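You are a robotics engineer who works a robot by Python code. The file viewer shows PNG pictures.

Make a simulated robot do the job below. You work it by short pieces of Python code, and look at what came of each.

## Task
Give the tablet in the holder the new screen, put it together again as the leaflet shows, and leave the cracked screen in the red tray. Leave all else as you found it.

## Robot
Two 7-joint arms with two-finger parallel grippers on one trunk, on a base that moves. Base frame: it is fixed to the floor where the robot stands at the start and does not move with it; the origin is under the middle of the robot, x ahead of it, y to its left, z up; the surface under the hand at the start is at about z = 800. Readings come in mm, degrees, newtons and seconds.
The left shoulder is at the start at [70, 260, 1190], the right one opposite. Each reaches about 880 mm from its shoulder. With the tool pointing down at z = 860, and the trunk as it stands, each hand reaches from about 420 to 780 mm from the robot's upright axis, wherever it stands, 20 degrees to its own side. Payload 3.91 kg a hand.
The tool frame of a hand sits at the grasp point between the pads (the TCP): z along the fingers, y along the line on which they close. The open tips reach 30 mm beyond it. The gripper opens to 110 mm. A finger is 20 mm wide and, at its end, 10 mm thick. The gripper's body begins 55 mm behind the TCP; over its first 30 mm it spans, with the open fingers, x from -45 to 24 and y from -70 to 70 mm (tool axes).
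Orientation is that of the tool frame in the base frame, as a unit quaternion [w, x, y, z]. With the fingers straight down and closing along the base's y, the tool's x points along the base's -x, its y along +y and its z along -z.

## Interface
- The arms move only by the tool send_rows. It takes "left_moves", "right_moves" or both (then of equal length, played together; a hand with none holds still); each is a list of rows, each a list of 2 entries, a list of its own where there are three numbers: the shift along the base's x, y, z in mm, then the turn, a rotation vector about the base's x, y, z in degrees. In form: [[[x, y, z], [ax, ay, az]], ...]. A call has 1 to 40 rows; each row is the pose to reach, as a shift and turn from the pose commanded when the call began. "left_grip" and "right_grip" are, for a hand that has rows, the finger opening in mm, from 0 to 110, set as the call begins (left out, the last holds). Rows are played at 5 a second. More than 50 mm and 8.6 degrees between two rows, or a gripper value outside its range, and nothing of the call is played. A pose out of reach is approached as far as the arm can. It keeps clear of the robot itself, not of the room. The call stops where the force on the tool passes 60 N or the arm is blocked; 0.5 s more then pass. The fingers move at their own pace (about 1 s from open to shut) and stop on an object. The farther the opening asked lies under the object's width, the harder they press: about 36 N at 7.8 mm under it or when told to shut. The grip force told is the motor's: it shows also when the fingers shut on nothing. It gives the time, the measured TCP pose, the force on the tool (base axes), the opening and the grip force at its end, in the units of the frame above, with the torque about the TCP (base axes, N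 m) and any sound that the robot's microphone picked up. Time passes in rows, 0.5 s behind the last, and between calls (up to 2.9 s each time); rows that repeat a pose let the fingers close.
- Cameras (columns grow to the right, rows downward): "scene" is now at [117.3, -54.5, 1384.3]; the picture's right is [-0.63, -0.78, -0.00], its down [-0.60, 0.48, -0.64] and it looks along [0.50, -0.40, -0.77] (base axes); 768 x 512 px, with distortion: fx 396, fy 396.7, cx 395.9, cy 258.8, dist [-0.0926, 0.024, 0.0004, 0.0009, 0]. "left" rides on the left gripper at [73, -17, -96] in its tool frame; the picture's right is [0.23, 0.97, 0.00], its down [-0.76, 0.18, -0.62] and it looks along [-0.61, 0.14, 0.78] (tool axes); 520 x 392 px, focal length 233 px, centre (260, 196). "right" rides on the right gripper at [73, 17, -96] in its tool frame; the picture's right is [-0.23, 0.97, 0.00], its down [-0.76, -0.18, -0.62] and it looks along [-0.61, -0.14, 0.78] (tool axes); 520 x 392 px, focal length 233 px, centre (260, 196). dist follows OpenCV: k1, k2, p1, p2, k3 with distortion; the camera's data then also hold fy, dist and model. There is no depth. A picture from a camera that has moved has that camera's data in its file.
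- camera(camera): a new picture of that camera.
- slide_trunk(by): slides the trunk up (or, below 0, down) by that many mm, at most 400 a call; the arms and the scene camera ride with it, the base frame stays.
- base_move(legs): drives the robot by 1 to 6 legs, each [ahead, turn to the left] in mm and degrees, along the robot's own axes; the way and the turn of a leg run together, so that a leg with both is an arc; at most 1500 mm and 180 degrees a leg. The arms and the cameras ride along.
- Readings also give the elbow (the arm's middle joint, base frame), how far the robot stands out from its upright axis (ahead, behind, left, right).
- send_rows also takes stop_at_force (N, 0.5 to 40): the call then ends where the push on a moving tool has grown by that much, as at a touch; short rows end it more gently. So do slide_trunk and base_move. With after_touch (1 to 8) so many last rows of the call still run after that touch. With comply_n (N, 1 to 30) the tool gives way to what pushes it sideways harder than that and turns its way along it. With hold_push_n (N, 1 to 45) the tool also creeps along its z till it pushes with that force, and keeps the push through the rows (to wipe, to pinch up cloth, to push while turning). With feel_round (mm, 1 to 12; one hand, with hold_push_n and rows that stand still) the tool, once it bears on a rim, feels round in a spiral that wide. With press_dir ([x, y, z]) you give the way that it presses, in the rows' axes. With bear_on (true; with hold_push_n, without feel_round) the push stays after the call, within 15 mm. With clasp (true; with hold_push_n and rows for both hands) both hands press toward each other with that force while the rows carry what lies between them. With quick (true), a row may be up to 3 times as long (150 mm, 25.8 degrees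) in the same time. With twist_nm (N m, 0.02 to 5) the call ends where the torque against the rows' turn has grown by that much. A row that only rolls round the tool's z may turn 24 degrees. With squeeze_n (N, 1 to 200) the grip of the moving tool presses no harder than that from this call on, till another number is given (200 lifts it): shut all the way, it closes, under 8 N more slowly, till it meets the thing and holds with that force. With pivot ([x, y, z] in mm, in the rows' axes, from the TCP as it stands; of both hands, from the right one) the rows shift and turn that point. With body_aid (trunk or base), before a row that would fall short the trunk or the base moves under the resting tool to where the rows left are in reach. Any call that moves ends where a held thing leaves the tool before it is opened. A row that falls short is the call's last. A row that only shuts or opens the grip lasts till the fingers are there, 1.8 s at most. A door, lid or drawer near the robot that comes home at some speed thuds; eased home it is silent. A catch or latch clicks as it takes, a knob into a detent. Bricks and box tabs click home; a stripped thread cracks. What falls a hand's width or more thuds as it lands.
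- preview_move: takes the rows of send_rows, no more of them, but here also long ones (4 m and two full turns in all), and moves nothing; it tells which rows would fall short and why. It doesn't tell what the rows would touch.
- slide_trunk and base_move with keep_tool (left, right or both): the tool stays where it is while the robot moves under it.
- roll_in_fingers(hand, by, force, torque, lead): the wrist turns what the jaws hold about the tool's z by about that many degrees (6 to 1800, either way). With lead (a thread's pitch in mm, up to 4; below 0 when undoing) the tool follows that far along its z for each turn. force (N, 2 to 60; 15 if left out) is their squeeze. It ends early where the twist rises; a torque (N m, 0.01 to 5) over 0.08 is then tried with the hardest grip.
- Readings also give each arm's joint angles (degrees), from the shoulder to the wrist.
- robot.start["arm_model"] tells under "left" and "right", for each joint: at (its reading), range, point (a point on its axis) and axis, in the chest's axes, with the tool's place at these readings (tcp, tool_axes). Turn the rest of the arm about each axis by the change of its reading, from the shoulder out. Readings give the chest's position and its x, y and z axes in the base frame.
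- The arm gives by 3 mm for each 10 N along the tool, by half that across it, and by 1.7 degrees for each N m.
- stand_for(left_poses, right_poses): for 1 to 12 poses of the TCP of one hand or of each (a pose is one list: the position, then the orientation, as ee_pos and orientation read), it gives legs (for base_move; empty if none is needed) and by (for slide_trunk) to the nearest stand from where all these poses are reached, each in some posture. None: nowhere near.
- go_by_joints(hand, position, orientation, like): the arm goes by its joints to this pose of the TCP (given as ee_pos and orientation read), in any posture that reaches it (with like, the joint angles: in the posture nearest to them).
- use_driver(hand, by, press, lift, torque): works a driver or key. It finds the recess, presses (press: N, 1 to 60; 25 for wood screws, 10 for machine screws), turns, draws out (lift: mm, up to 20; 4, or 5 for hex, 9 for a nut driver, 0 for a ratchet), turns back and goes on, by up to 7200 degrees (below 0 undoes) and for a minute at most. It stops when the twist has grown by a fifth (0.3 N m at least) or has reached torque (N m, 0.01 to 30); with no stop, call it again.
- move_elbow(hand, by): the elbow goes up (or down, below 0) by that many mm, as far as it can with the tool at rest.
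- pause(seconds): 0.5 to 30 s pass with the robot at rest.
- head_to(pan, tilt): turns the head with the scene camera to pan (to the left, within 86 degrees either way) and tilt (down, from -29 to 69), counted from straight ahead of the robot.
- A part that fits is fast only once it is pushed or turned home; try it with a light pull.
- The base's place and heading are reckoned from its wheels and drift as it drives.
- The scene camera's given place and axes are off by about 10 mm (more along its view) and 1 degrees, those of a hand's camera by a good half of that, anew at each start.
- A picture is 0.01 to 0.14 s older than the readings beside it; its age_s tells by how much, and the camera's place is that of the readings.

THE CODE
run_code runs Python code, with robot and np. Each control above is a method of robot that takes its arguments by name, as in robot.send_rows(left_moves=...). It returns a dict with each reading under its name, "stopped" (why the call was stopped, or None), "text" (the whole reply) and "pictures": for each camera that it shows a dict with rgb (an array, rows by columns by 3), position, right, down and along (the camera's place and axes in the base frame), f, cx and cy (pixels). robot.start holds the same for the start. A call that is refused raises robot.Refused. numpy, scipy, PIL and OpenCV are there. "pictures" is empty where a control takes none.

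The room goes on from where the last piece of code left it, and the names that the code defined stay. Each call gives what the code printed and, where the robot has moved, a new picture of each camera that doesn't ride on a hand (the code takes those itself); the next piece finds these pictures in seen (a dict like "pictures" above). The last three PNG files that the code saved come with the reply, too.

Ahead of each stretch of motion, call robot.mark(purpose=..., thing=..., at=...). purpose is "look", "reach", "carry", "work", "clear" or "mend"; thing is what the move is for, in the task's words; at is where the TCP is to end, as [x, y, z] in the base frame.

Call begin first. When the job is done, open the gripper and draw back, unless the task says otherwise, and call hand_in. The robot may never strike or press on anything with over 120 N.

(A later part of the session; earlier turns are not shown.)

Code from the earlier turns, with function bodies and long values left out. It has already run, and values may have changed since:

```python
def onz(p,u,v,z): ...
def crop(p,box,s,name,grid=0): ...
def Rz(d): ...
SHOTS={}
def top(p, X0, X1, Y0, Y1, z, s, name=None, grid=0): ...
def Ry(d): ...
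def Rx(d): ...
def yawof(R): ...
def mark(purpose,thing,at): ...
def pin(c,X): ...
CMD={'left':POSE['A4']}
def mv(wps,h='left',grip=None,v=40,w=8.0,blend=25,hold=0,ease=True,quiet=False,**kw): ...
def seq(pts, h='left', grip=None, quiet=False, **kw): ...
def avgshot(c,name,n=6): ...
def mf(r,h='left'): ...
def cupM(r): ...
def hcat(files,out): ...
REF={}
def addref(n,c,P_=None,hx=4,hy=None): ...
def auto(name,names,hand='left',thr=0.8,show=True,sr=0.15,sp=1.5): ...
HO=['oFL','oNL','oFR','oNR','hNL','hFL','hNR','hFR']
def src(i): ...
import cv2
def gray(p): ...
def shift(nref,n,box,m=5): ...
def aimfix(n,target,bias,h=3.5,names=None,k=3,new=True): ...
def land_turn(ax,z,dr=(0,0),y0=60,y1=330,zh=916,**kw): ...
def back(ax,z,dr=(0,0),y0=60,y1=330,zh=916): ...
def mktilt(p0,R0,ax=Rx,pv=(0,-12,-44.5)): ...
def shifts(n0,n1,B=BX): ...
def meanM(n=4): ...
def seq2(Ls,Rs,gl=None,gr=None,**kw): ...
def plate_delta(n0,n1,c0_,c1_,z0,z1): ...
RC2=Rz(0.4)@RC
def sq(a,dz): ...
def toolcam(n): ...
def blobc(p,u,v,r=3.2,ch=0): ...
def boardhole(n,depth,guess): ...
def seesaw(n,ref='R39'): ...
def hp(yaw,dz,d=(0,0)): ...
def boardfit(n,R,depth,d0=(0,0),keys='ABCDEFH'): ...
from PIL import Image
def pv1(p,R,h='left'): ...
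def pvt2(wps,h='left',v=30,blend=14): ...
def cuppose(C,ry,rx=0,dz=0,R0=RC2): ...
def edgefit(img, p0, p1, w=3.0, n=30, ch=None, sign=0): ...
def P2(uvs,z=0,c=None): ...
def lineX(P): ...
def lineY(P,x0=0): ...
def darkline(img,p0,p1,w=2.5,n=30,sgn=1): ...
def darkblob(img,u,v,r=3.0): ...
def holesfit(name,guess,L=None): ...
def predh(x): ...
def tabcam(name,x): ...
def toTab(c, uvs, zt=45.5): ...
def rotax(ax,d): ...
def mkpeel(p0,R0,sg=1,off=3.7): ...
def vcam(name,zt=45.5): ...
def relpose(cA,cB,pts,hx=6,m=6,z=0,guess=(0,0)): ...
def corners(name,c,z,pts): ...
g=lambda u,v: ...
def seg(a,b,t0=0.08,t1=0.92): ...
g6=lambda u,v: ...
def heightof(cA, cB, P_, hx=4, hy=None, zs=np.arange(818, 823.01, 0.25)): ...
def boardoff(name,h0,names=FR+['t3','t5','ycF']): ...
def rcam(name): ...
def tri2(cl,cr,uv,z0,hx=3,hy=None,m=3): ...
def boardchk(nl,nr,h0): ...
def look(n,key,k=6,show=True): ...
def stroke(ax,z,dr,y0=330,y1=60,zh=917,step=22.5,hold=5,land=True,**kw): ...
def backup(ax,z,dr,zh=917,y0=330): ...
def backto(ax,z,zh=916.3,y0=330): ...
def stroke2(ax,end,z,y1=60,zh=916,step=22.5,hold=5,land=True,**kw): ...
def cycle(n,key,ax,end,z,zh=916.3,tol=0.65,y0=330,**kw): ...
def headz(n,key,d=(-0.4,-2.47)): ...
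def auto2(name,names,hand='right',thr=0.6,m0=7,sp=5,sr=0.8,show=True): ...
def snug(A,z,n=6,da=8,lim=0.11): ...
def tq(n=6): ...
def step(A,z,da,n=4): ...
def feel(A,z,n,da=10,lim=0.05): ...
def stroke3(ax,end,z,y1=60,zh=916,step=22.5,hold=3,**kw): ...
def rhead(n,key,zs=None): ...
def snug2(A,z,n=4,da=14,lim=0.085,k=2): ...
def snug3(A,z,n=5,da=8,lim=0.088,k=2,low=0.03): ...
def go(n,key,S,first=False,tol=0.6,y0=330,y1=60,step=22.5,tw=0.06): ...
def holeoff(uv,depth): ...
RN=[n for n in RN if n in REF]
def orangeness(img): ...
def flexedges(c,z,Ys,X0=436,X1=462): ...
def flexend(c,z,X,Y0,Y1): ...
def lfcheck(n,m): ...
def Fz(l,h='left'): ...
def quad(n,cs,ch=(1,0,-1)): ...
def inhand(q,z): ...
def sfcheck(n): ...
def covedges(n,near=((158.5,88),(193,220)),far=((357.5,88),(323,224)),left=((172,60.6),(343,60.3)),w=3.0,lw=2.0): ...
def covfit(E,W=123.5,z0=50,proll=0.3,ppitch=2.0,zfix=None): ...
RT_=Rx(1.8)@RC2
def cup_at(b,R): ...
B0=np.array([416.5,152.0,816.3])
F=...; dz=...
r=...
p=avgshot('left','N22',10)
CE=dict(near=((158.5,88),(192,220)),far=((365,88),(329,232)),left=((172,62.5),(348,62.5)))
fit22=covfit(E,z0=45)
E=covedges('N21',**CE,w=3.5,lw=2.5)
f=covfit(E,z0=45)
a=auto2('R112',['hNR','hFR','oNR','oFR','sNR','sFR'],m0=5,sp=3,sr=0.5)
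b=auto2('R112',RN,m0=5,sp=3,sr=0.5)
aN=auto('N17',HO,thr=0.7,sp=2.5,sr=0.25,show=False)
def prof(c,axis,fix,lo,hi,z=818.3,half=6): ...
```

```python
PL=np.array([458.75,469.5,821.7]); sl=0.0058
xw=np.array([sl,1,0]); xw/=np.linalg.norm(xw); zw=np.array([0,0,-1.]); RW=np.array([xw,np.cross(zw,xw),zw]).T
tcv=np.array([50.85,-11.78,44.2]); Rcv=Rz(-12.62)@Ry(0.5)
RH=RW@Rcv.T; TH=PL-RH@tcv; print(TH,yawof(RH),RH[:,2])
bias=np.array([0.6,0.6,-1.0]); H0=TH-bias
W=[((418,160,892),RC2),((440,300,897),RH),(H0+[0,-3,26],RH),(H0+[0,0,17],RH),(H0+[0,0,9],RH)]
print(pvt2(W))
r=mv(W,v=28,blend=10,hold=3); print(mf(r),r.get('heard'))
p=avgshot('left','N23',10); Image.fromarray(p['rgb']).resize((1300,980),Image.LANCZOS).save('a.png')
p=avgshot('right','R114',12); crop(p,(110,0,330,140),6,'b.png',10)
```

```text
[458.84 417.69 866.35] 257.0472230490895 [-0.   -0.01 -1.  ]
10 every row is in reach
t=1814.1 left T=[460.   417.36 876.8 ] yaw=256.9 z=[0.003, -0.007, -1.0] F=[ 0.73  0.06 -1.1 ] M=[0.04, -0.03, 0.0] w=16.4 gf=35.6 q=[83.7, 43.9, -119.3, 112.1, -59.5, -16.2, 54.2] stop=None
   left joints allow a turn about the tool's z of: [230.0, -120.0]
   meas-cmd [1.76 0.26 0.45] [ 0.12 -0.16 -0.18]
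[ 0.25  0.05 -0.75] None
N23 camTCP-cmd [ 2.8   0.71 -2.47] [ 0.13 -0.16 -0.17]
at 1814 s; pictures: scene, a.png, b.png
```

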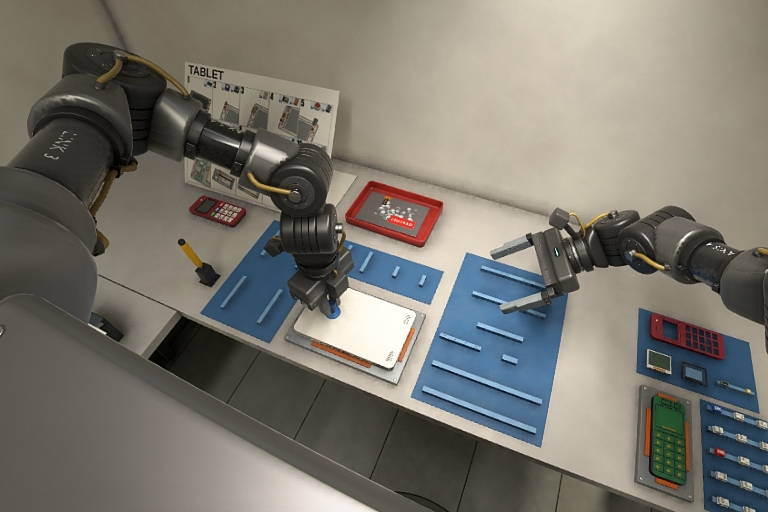

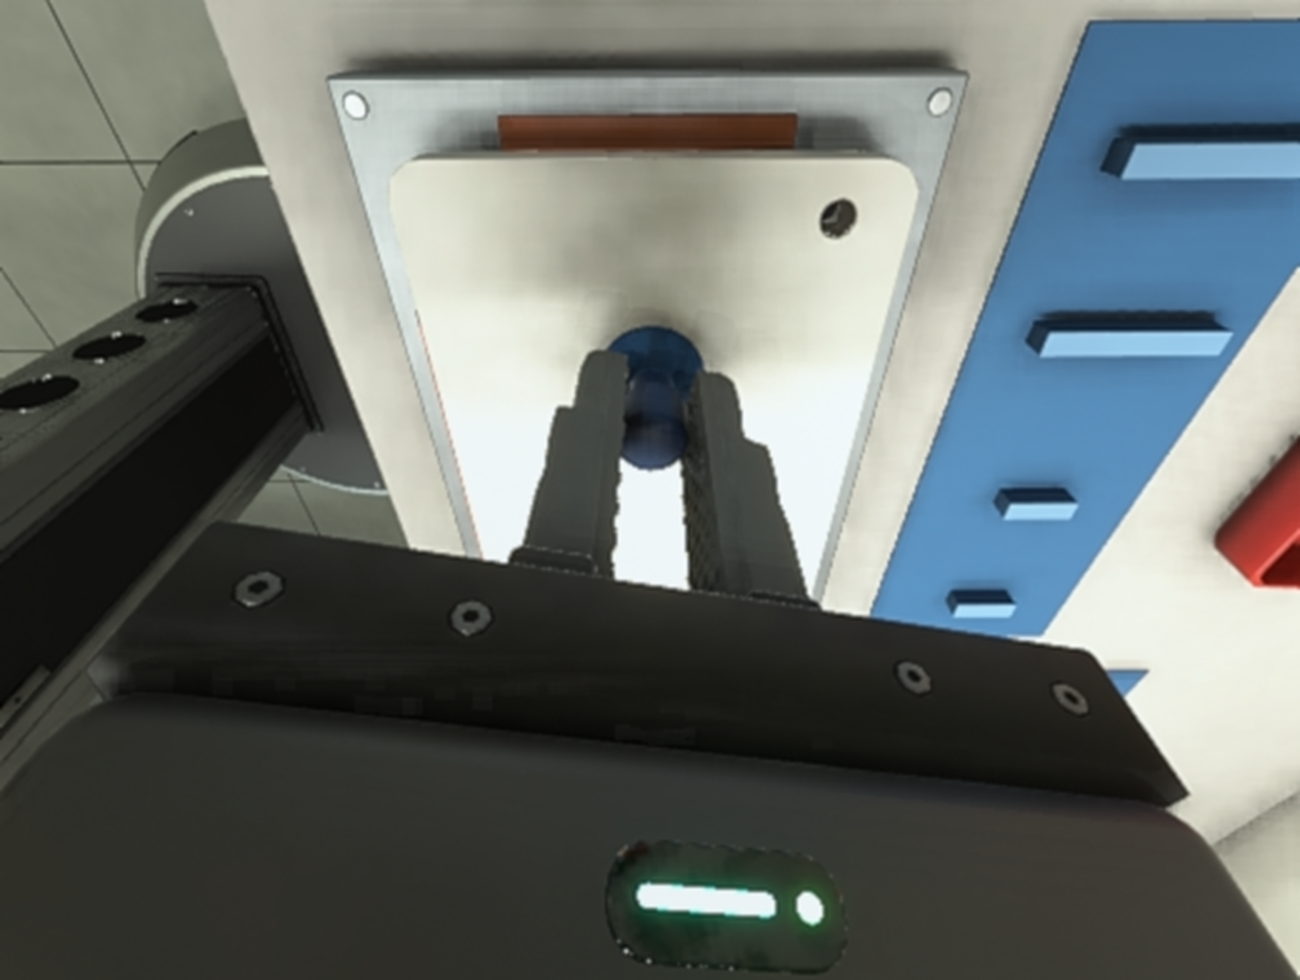

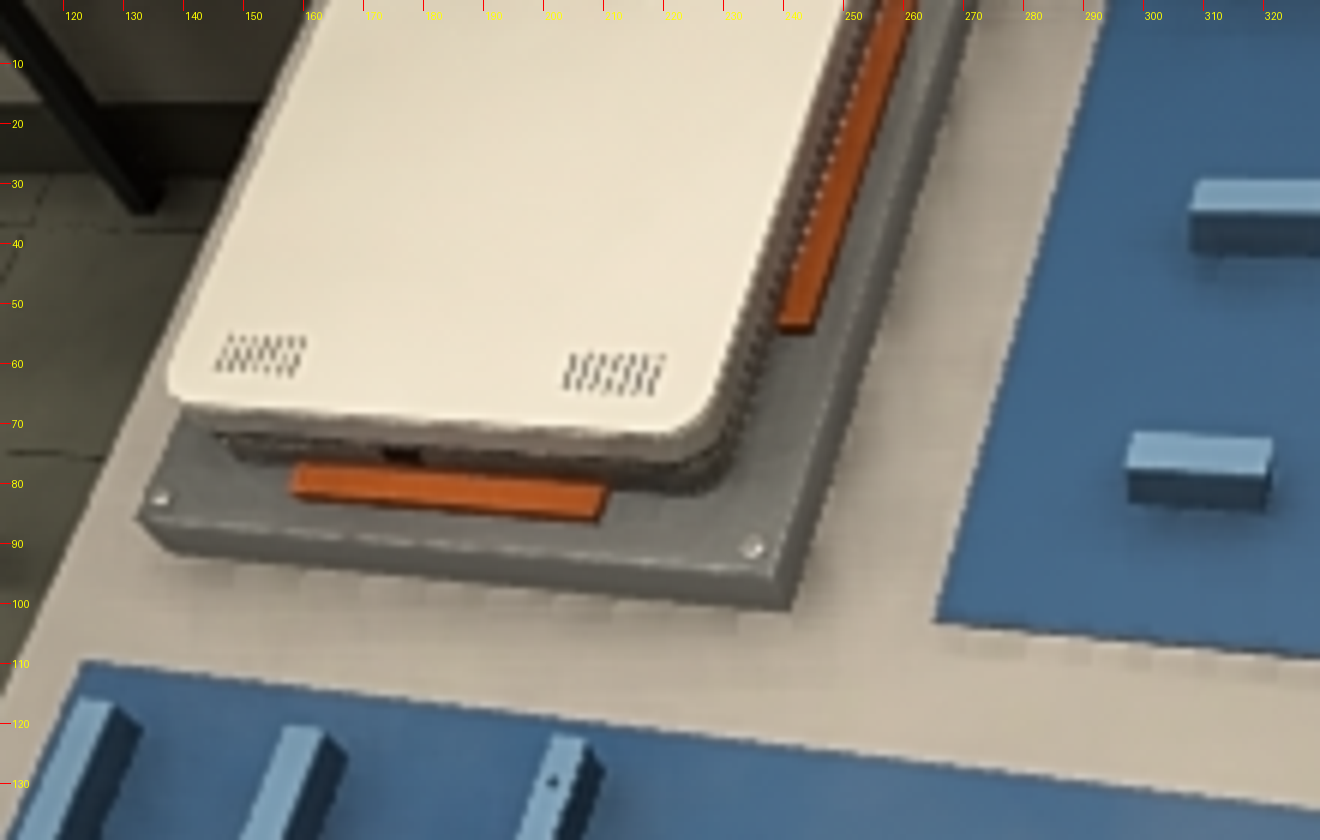

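```python
for n,(P_,hx,hy) in dict(lsNc=((423.8,477.0,813.5),3,2.5),lsFc=((494.0,476.7,813.5),3,2.5)).items():
    REF.pop(n,None); addref(n,aN,P_,hx,hy)
cRS=auto2('R113',RN+['hNR','hFR','oNR','oFR'],m0=5,sp=3,sr=0.5)
cRS=auto2('R113',['hNR','hFR','oNR','oFR','sFR','t1','t2','t3','t4','t5','t6'],m0=5,sp=3,sr=0.5)
def lineW(c,pts,z):
    return np.array([onz(c,u,v,z) for u,v in pts])
def edgeW(c,P0,P1,w=2.0,sign=0,ch=None,n=30):
    e=edgefit(c['rgb'],pin(c,np.array(P0,float)),pin(c,np.array(P1,float)),w=w,n=n,sign=sign,ch=ch); return e
def covcheck(n,m=None):
    if n not in SHOTS: avgshot('left',n,10)
    c=auto(n,['hNL','hFL','lsNc','lsFc'],thr=0.7,sp=2.0,sr=0.15)
    # holder's long edges (top at 811)
    out={}
    for k,X in (('n',381.9),('f',535.3)):
        e=edgeW(c,(X,470,811),(X-0.75,325,811),w=2.5); Q=lineW(c,e,811.); pf=np.polyfit(Q[:,1],Q[:,0],1); out[k]=pf
    hc=(out['n']+out['f'])/2; print(' holder centre X at 469/266',np.polyval(hc,[469.5,266]),'width',np.polyval(out['f']-out['n'],[470,330]))
    t=c['tcp']+c['R']@tcv; R=c['R']@Rcv; tr=t+R@[-203.5,0,0]
    print(' cover left mid',t,'right mid',tr,'| X off holder line: left %.2f right %.2f'%(t[0]-np.polyval(hc,t[1]),tr[0]-np.polyval(hc,tr[1])),'roll %.2f'%np.degrees(R[2,1]))
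    b=darkblob if False else None
    print(' hole shift in hand',shift('N22',n,(325,77,345,97),m=3))
    return c,t,tr
c,t,tr=covcheck('N23')
def covright(m):
    p=avgshot('right',m,12); d=shift('R113',m,(215,82,275,112),m=3); c=dict(cRS); c['rgb']=p['rgb']; print(' right cam drift',d); return c
cr=covright('R114')
def rightend(cr,z0):
    e=edgeW(cr,(410,266,z0),(505,265.5,z0),w=2.0); e2=edgeW(cr,(519.4,280,z0),(519.9,370,z0),w=2.0); e3=edgeW(cr,(396,280,z0),(396.5,370,z0),w=2.0)
    for z in (z0-1,z0,z0+1):
        a,b,d=lineW(cr,e,z),lineW(cr,e2,z),lineW(cr,e3,z); print('  z',z,'right edge Y',a[:8,1].mean().round(2),a[-8:,1].mean().round(2),'far X',b[:8,0].mean().round(2),b[-8:,0].mean().round(2),'near X',d[:8,0].mean().round(2),d[-8:,0].mean().round(2))
    o=cv2.resize(cr['rgb'][0:100,120:280],None,fx=8,fy=8,interpolation=cv2.INTER_CUBIC)
    for E_ in (e,e2,e3):
        for u,v in E_: cv2.circle(o,(int((u-120+.5)*8),int((v+.5)*8)),2,(255,0,0),-1)
    Image.fromarray(o).save('b.png')
rightend(cr,830.0)
top(c,378,540,440,490,811,8,'a.png',10)
```

```text
R113 true-cmd [-0.72  0.92 -0.86 -0.59  0.4   0.14] res px {'spF': [0.1, -0.3], 'spN': [-0.1, -0.4], 'red': [0.1, 0.2], 'qrimF': [-0.1, -0.6], 'qspN': [0.3, 0.6], 'qspF': [0.3, -0.1], 't1': [-0.0, 0.2], 't2': [-0.1, 0.1], 't3': [0.1, 0.1], 't4': [-0.0, -0.1], 't5': [-0.2, 0.1], 't6': [0.1, 0.3], 'hNR': [-0.4, 0.2], 'hFR': [-0.3, 0.2], 'oNR': [0.2, -0.6]}
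R113 true-cmd [-1.23  0.04 -1.   -0.52  0.42 -0.03] res px {'hNR': [-0.2, 0.2], 'hFR': [-0.0, -0.1], 'oNR': [0.3, -0.5], 't1': [0.0, 0.1], 't2': [-0.1, 0.0], 't3': [0.1, 0.0], 't4': [0.0, -0.1], 't5': [-0.2, 0.1], 't6': [0.2, 0.1]}
N23 true-cmd [ 1.79  1.22 -1.03 -0.01  0.02 -0.07] res px {'hNL': [-0.2, 0.6], 'hFL': [-0.0, 0.9], 'lsNc': [0.4, -0.7], 'lsFc': [-0.1, -0.9]}
 holder centre X at 469/266 [458.68 457.76] width [151.19 151.93]
 cover left mid [459.98 470.11 830.66] right mid [458.56 266.62 830.7 ] | X off holder line: left 1.30 right 0.79 roll -0.02
 hole shift in hand (array([-0.17, -0.17]), 0.9838622808456421)
 right cam drift (array([-0.17,  0.  ]), 0.9868817329406738)
  z 829.0 right edge Y 266.76 266.0 far X 519.81 520.43 near X 394.52 392.76
  z 830.0 right edge Y 265.86 265.11 far X 520.44 521.05 near X 395.78 394.03
  z 831.0 right edge Y 264.97 264.22 far X 521.06 521.68 near X 397.04 395.29
at 1814 s; pictures: b.png, a.png
```

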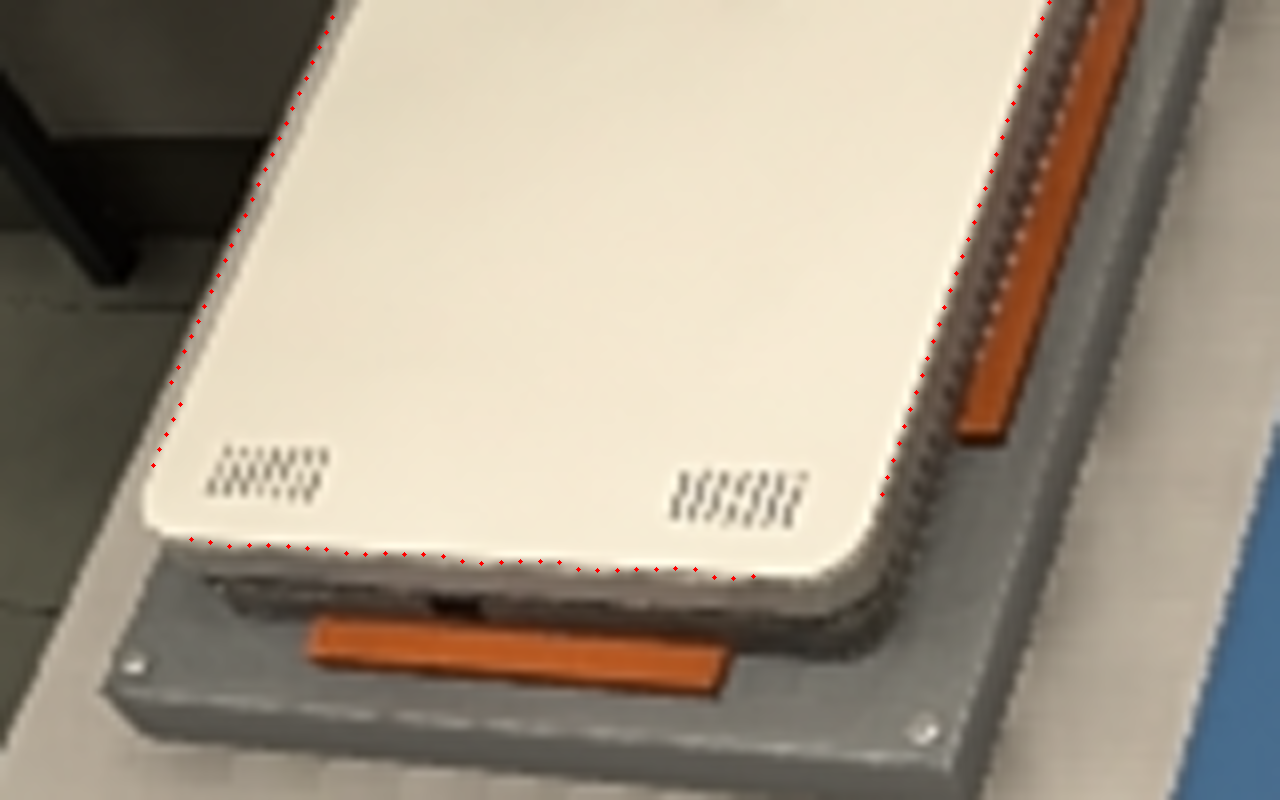

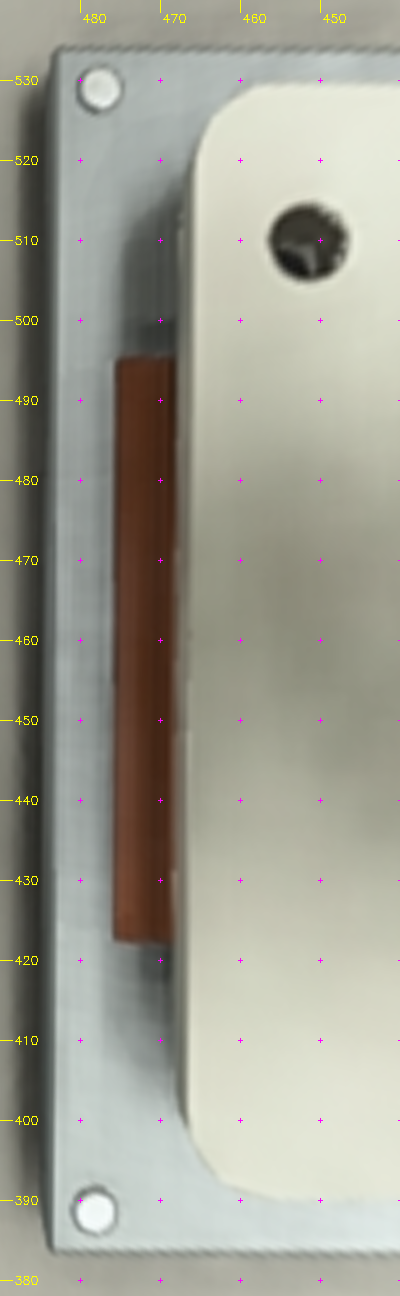

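```python
def covcheck(n):
    if n not in SHOTS: avgshot('left',n,10)
    c=auto(n,['hNL','hFL'],thr=0.7,sp=1.5,sr=0.1)
    out={}
    for k,X in (('n',383.0),('f',534.3)):
        e=edgeW(c,(X,470,811),(X-0.75,325,811),w=2.0); Q=lineW(c,e,811.); out[k]=np.polyfit(Q[:,1],Q[:,0],1)
    hc=(out['n']+out['f'])/2
    t=c['tcp']+c['R']@tcv; R=c['R']@Rcv; tr=t+R@[-203.5,0,0]
    print(' holder line',np.polyval(hc,[469.5,266]),'| cover left mid',t,'right mid',tr,'| X off: left %.2f right %.2f'%(t[0]-np.polyval(hc,t[1]),tr[0]-np.polyval(hc,tr[1])),'Y off %.2f'%(t[1]-469.5),'hole shift',shift('N22',n,(325,77,345,97),m=3)[0])
    return c,t,tr
c,t,tr=covcheck('N23')
RH2=Rz(0.14)@Rx(-0.3)@RH
P=CMD['left'][0]+[-0.9,-0.25,0]; P[2]=H0[2]+5.6
r=seq([(P+[0.4,0.1,2],RH2),(P+[0,0,0.7],RH2),(P,RH2),(P,RH2),(P,RH2),(P,RH2)],quiet=True); print(mf(r),r.get('heard'))
c,t,tr=covcheck('N24'); cr=covright('R115'); rightend(cr,827.0)
crop(SHOTS['N24'],(130,20,400,160),5,'a.png',10)
```

```text
N23 true-cmd [ 1.64  0.87 -0.55  0.   -0.02 -0.08] res px {'hNL': [0.0, -0.1], 'hFL': [0.0, 0.1]}
 holder line [458.68 457.8 ] | cover left mid [459.87 469.77 831.16] right mid [458.41 266.27 831.15] | X off: left 1.19 right 0.61 Y off 0.27 hole shift [-0.17 -0.17]
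[-0.02 -0.16 -0.45] None
N24 camTCP-cmd [ 1.21  1.22 -2.1 ] [ 0.08 -0.24  0.11]
N24 true-cmd [ 0.61  0.6  -1.09 -0.    0.01  0.1 ] res px {'hNL': [0.0, 0.2], 'hFL': [-0.0, -0.2]}
 holder line [458.69 457.51] | cover left mid [457.64 469.01 826.94] right mid [457.32 265.51 828.01] | X off: left -1.05 right -0.19 Y off -0.49 hole shift [-0.17 -0.17]
 right cam drift (array([-0.17,  0.17]), 0.9824573397636414)
  z 826.0 right edge Y 265.77 265.88 far X 518.62 518.93 near X 394.58 395.14
  z 827.0 right edge Y 264.89 265.0 far X 519.24 519.56 near X 395.82 396.38
  z 828.0 right edge Y 264.02 264.13 far X 519.87 520.18 near X 397.06 397.62
at 1815 s; pictures: scene, b.png, a.png
```

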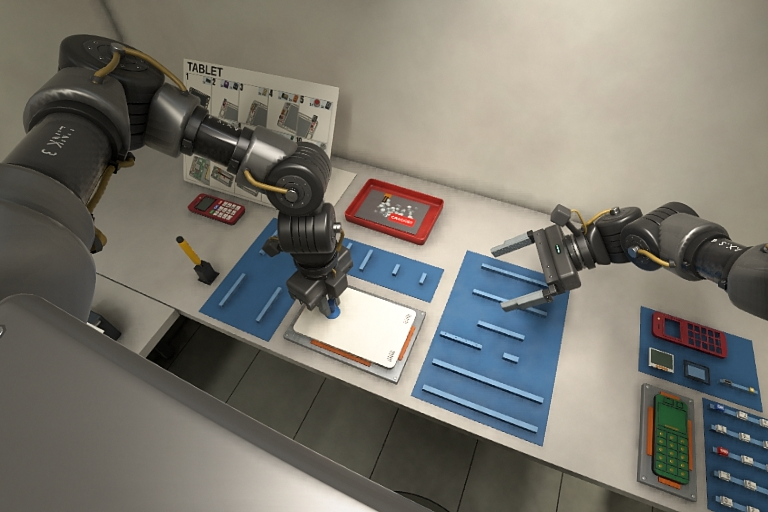

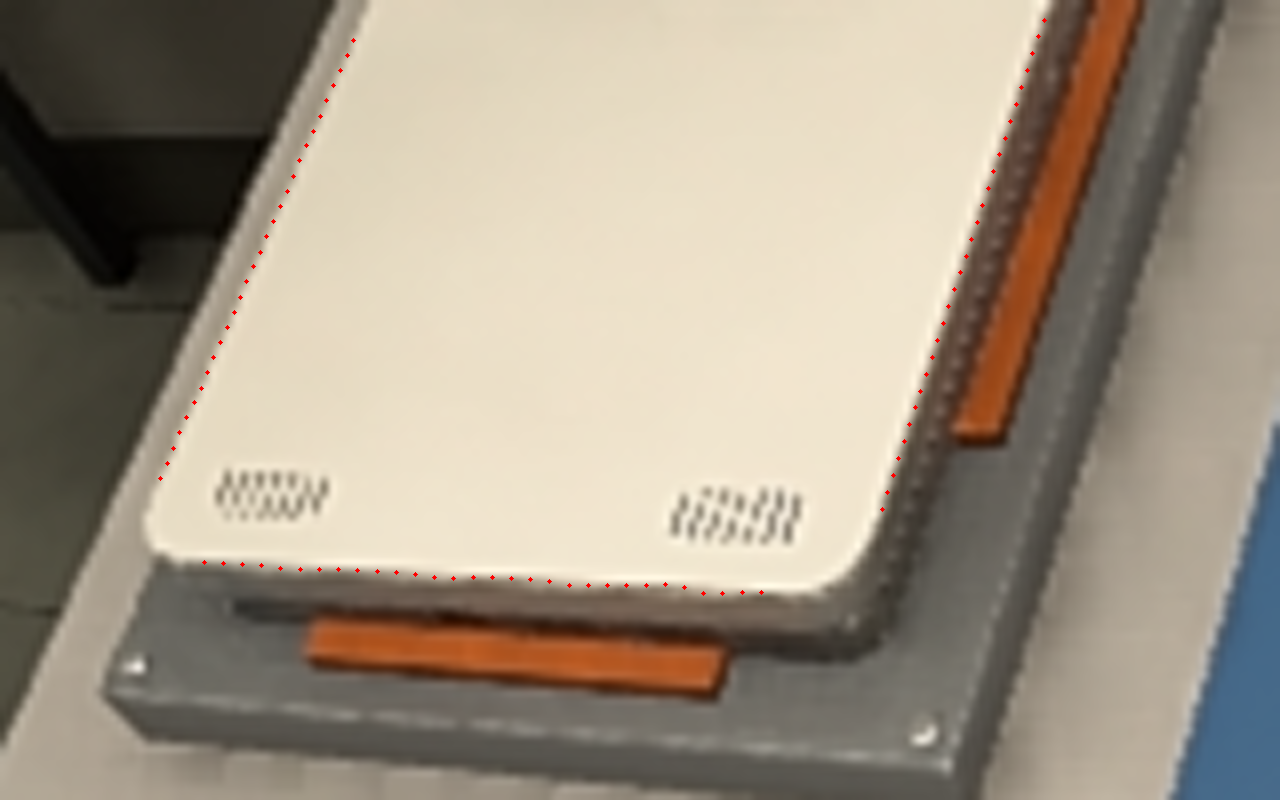

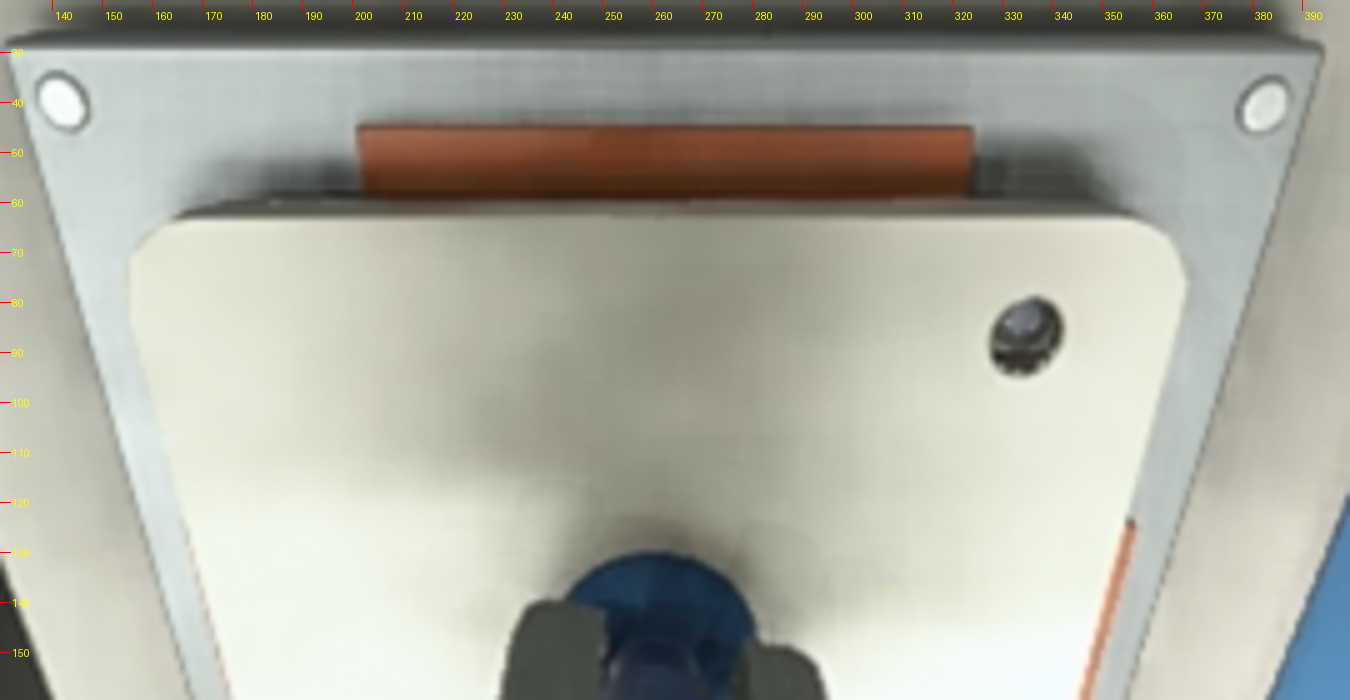

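```python
RH3=Rz(-0.1)@RH2
P=CMD['left'][0]+[0.5,0.3,-0.9]
r=seq([(P+[0,0,0.4],RH3),(P,RH3),(P,RH3),(P,RH3),(P,RH3)],quiet=True); print(mf(r),r.get('heard'))
c,t,tr=covcheck('N25'); cr=covright('R116'); rightend(cr,826.0)
```

```text
[-0.11  0.26 -0.41] None
N25 camTCP-cmd [ 1.17  0.89 -2.26] [ 0.05 -0.27 -0.17]
N25 true-cmd [ 0.37  0.96 -0.93  0.    0.01  0.11] res px {'hNL': [0.0, 0.2], 'hFL': [-0.0, -0.2]}
 holder line [458.7  457.35] | cover left mid [457.98 469.67 826.2 ] right mid [457.34 266.18 827.27] | X off: left -0.73 right -0.01 Y off 0.17 hole shift [-0.17 -0.17]
 right cam drift (array([-0.17,  0.17]), 0.9858633279800415)
  z 825.0 right edge Y 266.63 266.72 far X 518.67 519.01 near X 394.57 395.14
  z 826.0 right edge Y 265.75 265.84 far X 519.29 519.63 near X 395.81 396.38
  z 827.0 right edge Y 264.88 264.97 far X 519.91 520.25 near X 397.04 397.61
at 1817 s; pictures: scene, b.png
```

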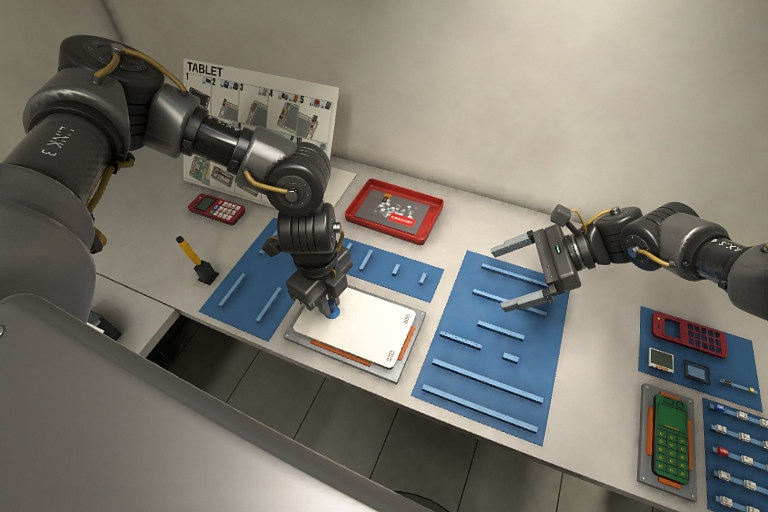

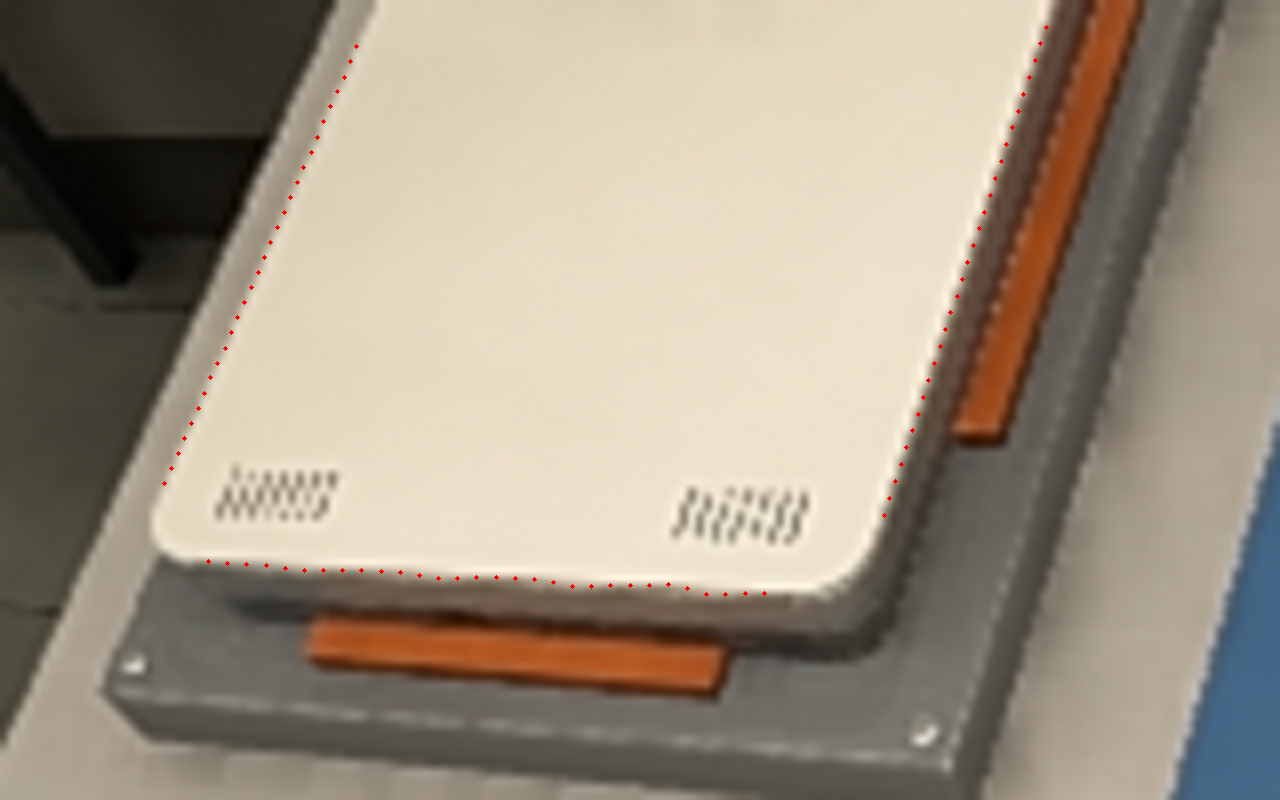

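```python
RH4=Rz(-0.1)@RH3
P=CMD['left'][0]+[0.45,-0.05,0]
mark('work','back cover',P+[0,0,-5])
r=seq([(P+[0,0,z],RH4) for z in (-0.2,-0.6,-1.5,-2.4,-3.0,-3.0,-3.0,-3.0)],quiet=True); print(mf(r),cupM(r),r.get('heard'))
c,t,tr=covcheck('N26'); cr=covright('R117'); rightend(cr,823.0)
```

```text
[-0.52 -0.08 -0.4 ] [ 0.02 -0.03  0.  ] None
N26 camTCP-cmd [ 1.87  0.34 -1.84] [ 0.03 -0.21 -0.11]
N26 true-cmd [ 1.01  0.94 -1.   -0.   -0.01 -0.05] res px {'hNL': [0.0, -0.1], 'hFL': [-0.0, 0.1]}
 holder line [458.66 457.64] | cover left mid [459.32 469.61 823.12] right mid [457.75 266.11 824.19] | X off: left 0.65 right 0.11 Y off 0.11 hole shift [-0.33  0.  ]
 right cam drift (array([0.  , 0.17]), 0.9828476309776306)
  z 822.0 right edge Y 266.7 266.29 far X 519.1 520.01 near X 394.82 395.77
  z 823.0 right edge Y 265.84 265.43 far X 519.71 520.62 near X 396.04 396.98
  z 824.0 right edge Y 264.98 264.57 far X 520.32 521.22 near X 397.25 398.19
at 1818 s; pictures: scene, b.png
```

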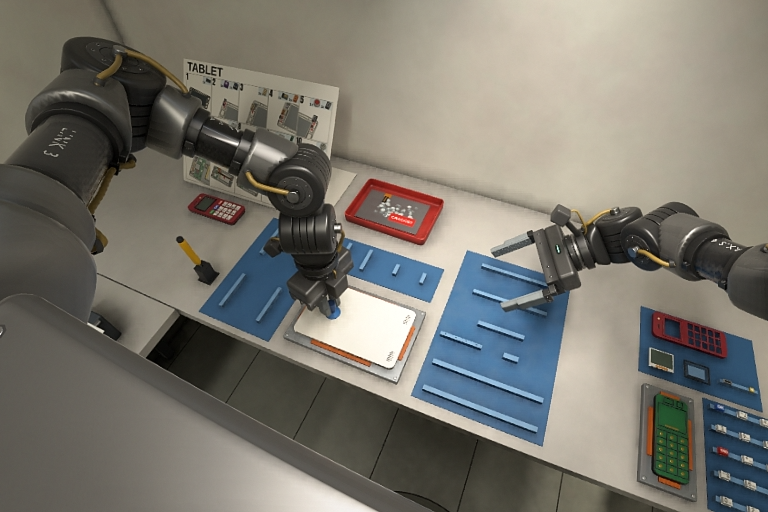

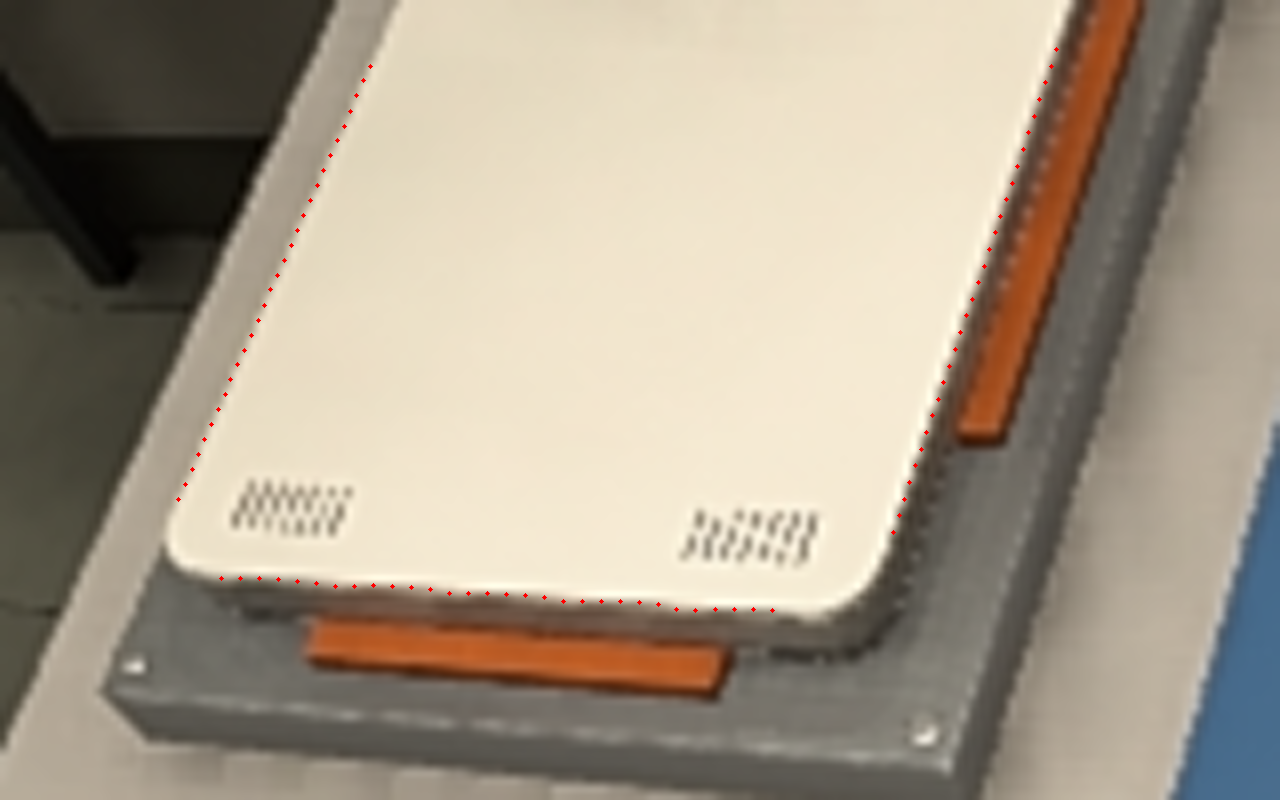

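```python
P=CMD['left'][0]+[-0.2,0,0]; dz=0
for k in range(5):
    dz-=1.6 if k==0 else 1.3
    r=seq([(P+[0,0,dz+0.6],RH4)]+[(P+[0,0,dz],RH4)]*3,quiet=True); F=mf(r); print(dz,F,cupM(r),r.get('heard'))
    if r.get('heard') or F[2]>11: break
c,t,tr=covcheck('N27'); cr=covright('R118'); rightend(cr,821.7)
```

```text
-1.6 [-0.15  0.34  2.82] [-0.01  0.05 -0.  ] None
-2.9000000000000004 [-0.17  0.31  6.26] [ 0.02 -0.07  0.03] None
-4.2 [-0.73  1.24  8.36] [0.06 0.   0.04] None
-5.5 [-1.13  1.73 11.43] [0.   0.   0.05] None
N27 camTCP-cmd [1.35 0.14 2.35] [ 0.11 -0.24 -0.03]
N27 true-cmd [ 1.03  0.73  3.62  0.01 -0.01 -0.03] res px {'hNL': [-0.1, -0.0], 'hFL': [0.1, 0.1]}
 holder line [458.66 457.77] | cover left mid [459.12 469.41 822.26] right mid [457.61 265.92 823.28] | X off: left 0.46 right -0.17 Y off -0.09 hole shift [-0.17 -0.5 ]
 right cam drift (array([0.5 , 0.33]), 0.9806042313575745)
  z 820.7 right edge Y 268.3 267.77 far X 518.69 520.02 near X 393.13 394.9
  z 821.7 right edge Y 267.44 266.91 far X 519.3 520.62 near X 394.34 396.11
  z 822.7 right edge Y 266.57 266.04 far X 519.91 521.22 near X 395.56 397.31
at 1822 s; pictures: scene, b.png
```

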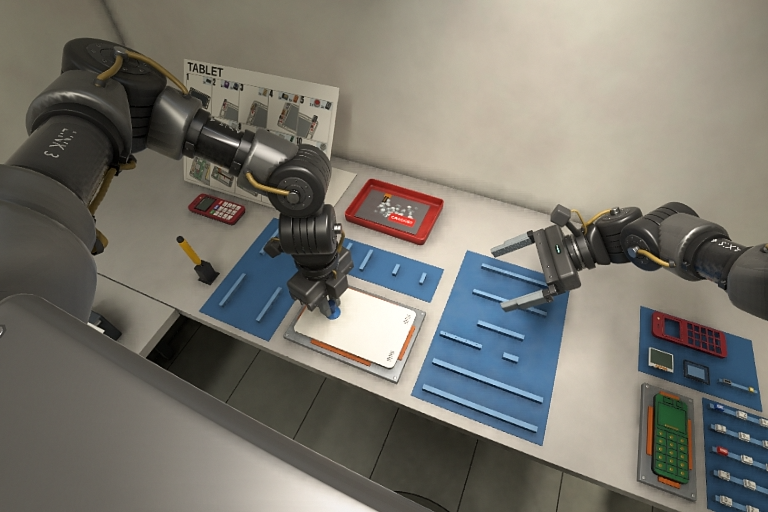

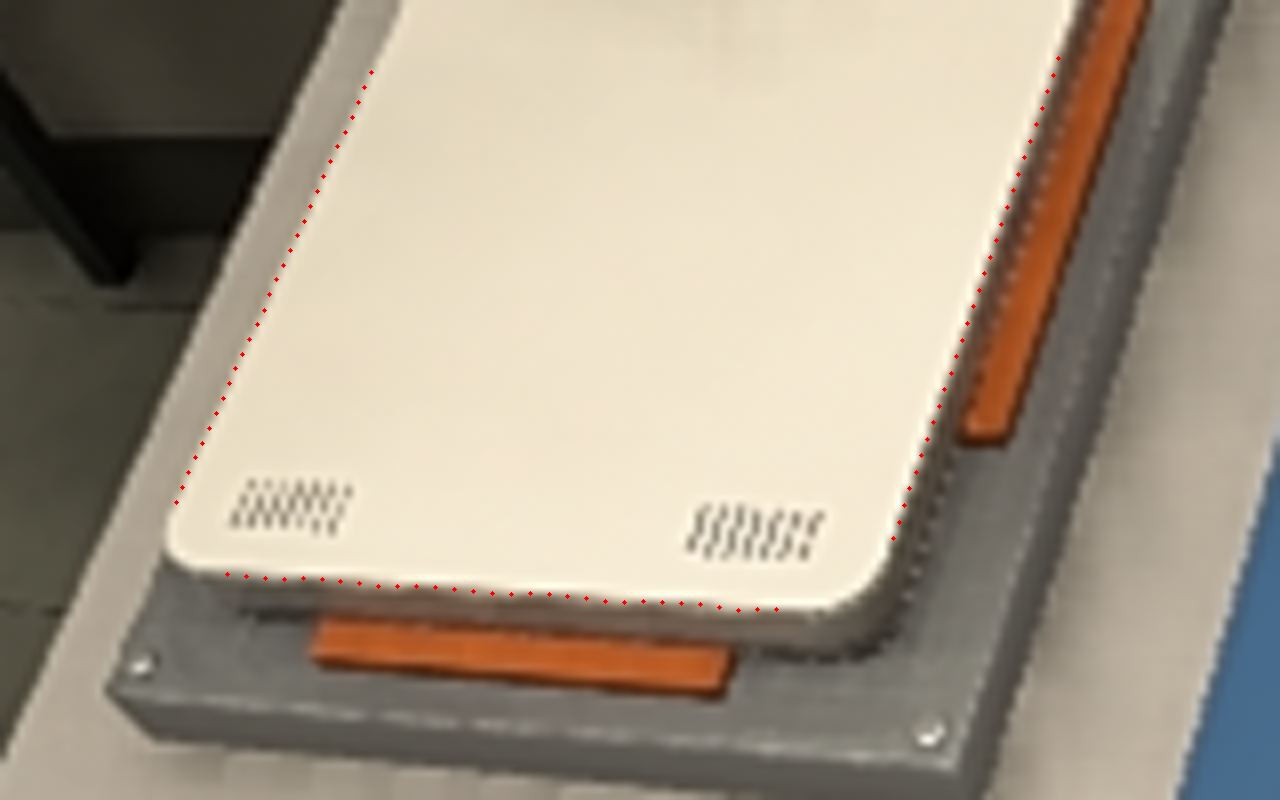

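```python
P=P+[-0.25,0.3,0]
for k in range(4):
    dz-=1.3
    r=seq([(P+[0,0,dz+0.6],RH4)]+[(P+[0,0,dz],RH4)]*3,quiet=True); F=mf(r); print(dz,F,cupM(r),r.get('heard'))
    if r.get('heard') or F[2]>22: break
c,t,tr=covcheck('N28'); cr=covright('R119'); rightend(cr,821.7)
crop(SHOTS['N28'],(130,20,400,200),5,'a.png',10)
```

```text
-6.8 [ 1.17  1.36 13.18] [-0.05  0.    0.04] None
-8.1 [-0.56  0.55 18.04] [-0.06 -0.04  0.01] None
-9.4 [ 1.11  2.19 21.18] [-0.05  0.09  0.04] None
-10.700000000000001 [-0.26  1.45 23.28] [-0.09 -0.01  0.08] None
N28 camTCP-cmd [ 1.67 -0.87  6.51] [-0.15 -0.4  -0.06]
N28 true-cmd [-1.94 -0.64  0.84  0.    0.01  0.01] res px {'hNL': [-0.0, 0.0]}
 holder line [459.1 457.4] | cover left mid [455.84 468.32 814.27] right mid [454.49 264.83 815.33] | X off: left -3.24 right -2.91 Y off -1.18 hole shift [-0.33 -0.83]
 right cam drift (array([1.17, 0.33]), 0.9788150191307068)
  z 820.7 right edge Y 268.39 267.81 far X 519.63 520.8 near X 393.81 396.14
  z 821.7 right edge Y 267.52 266.95 far X 520.23 521.4 near X 395.02 397.35
  z 822.7 right edge Y 266.66 266.09 far X 520.83 522.0 near X 396.23 398.55
at 1826 s; pictures: scene, b.png, a.png
```

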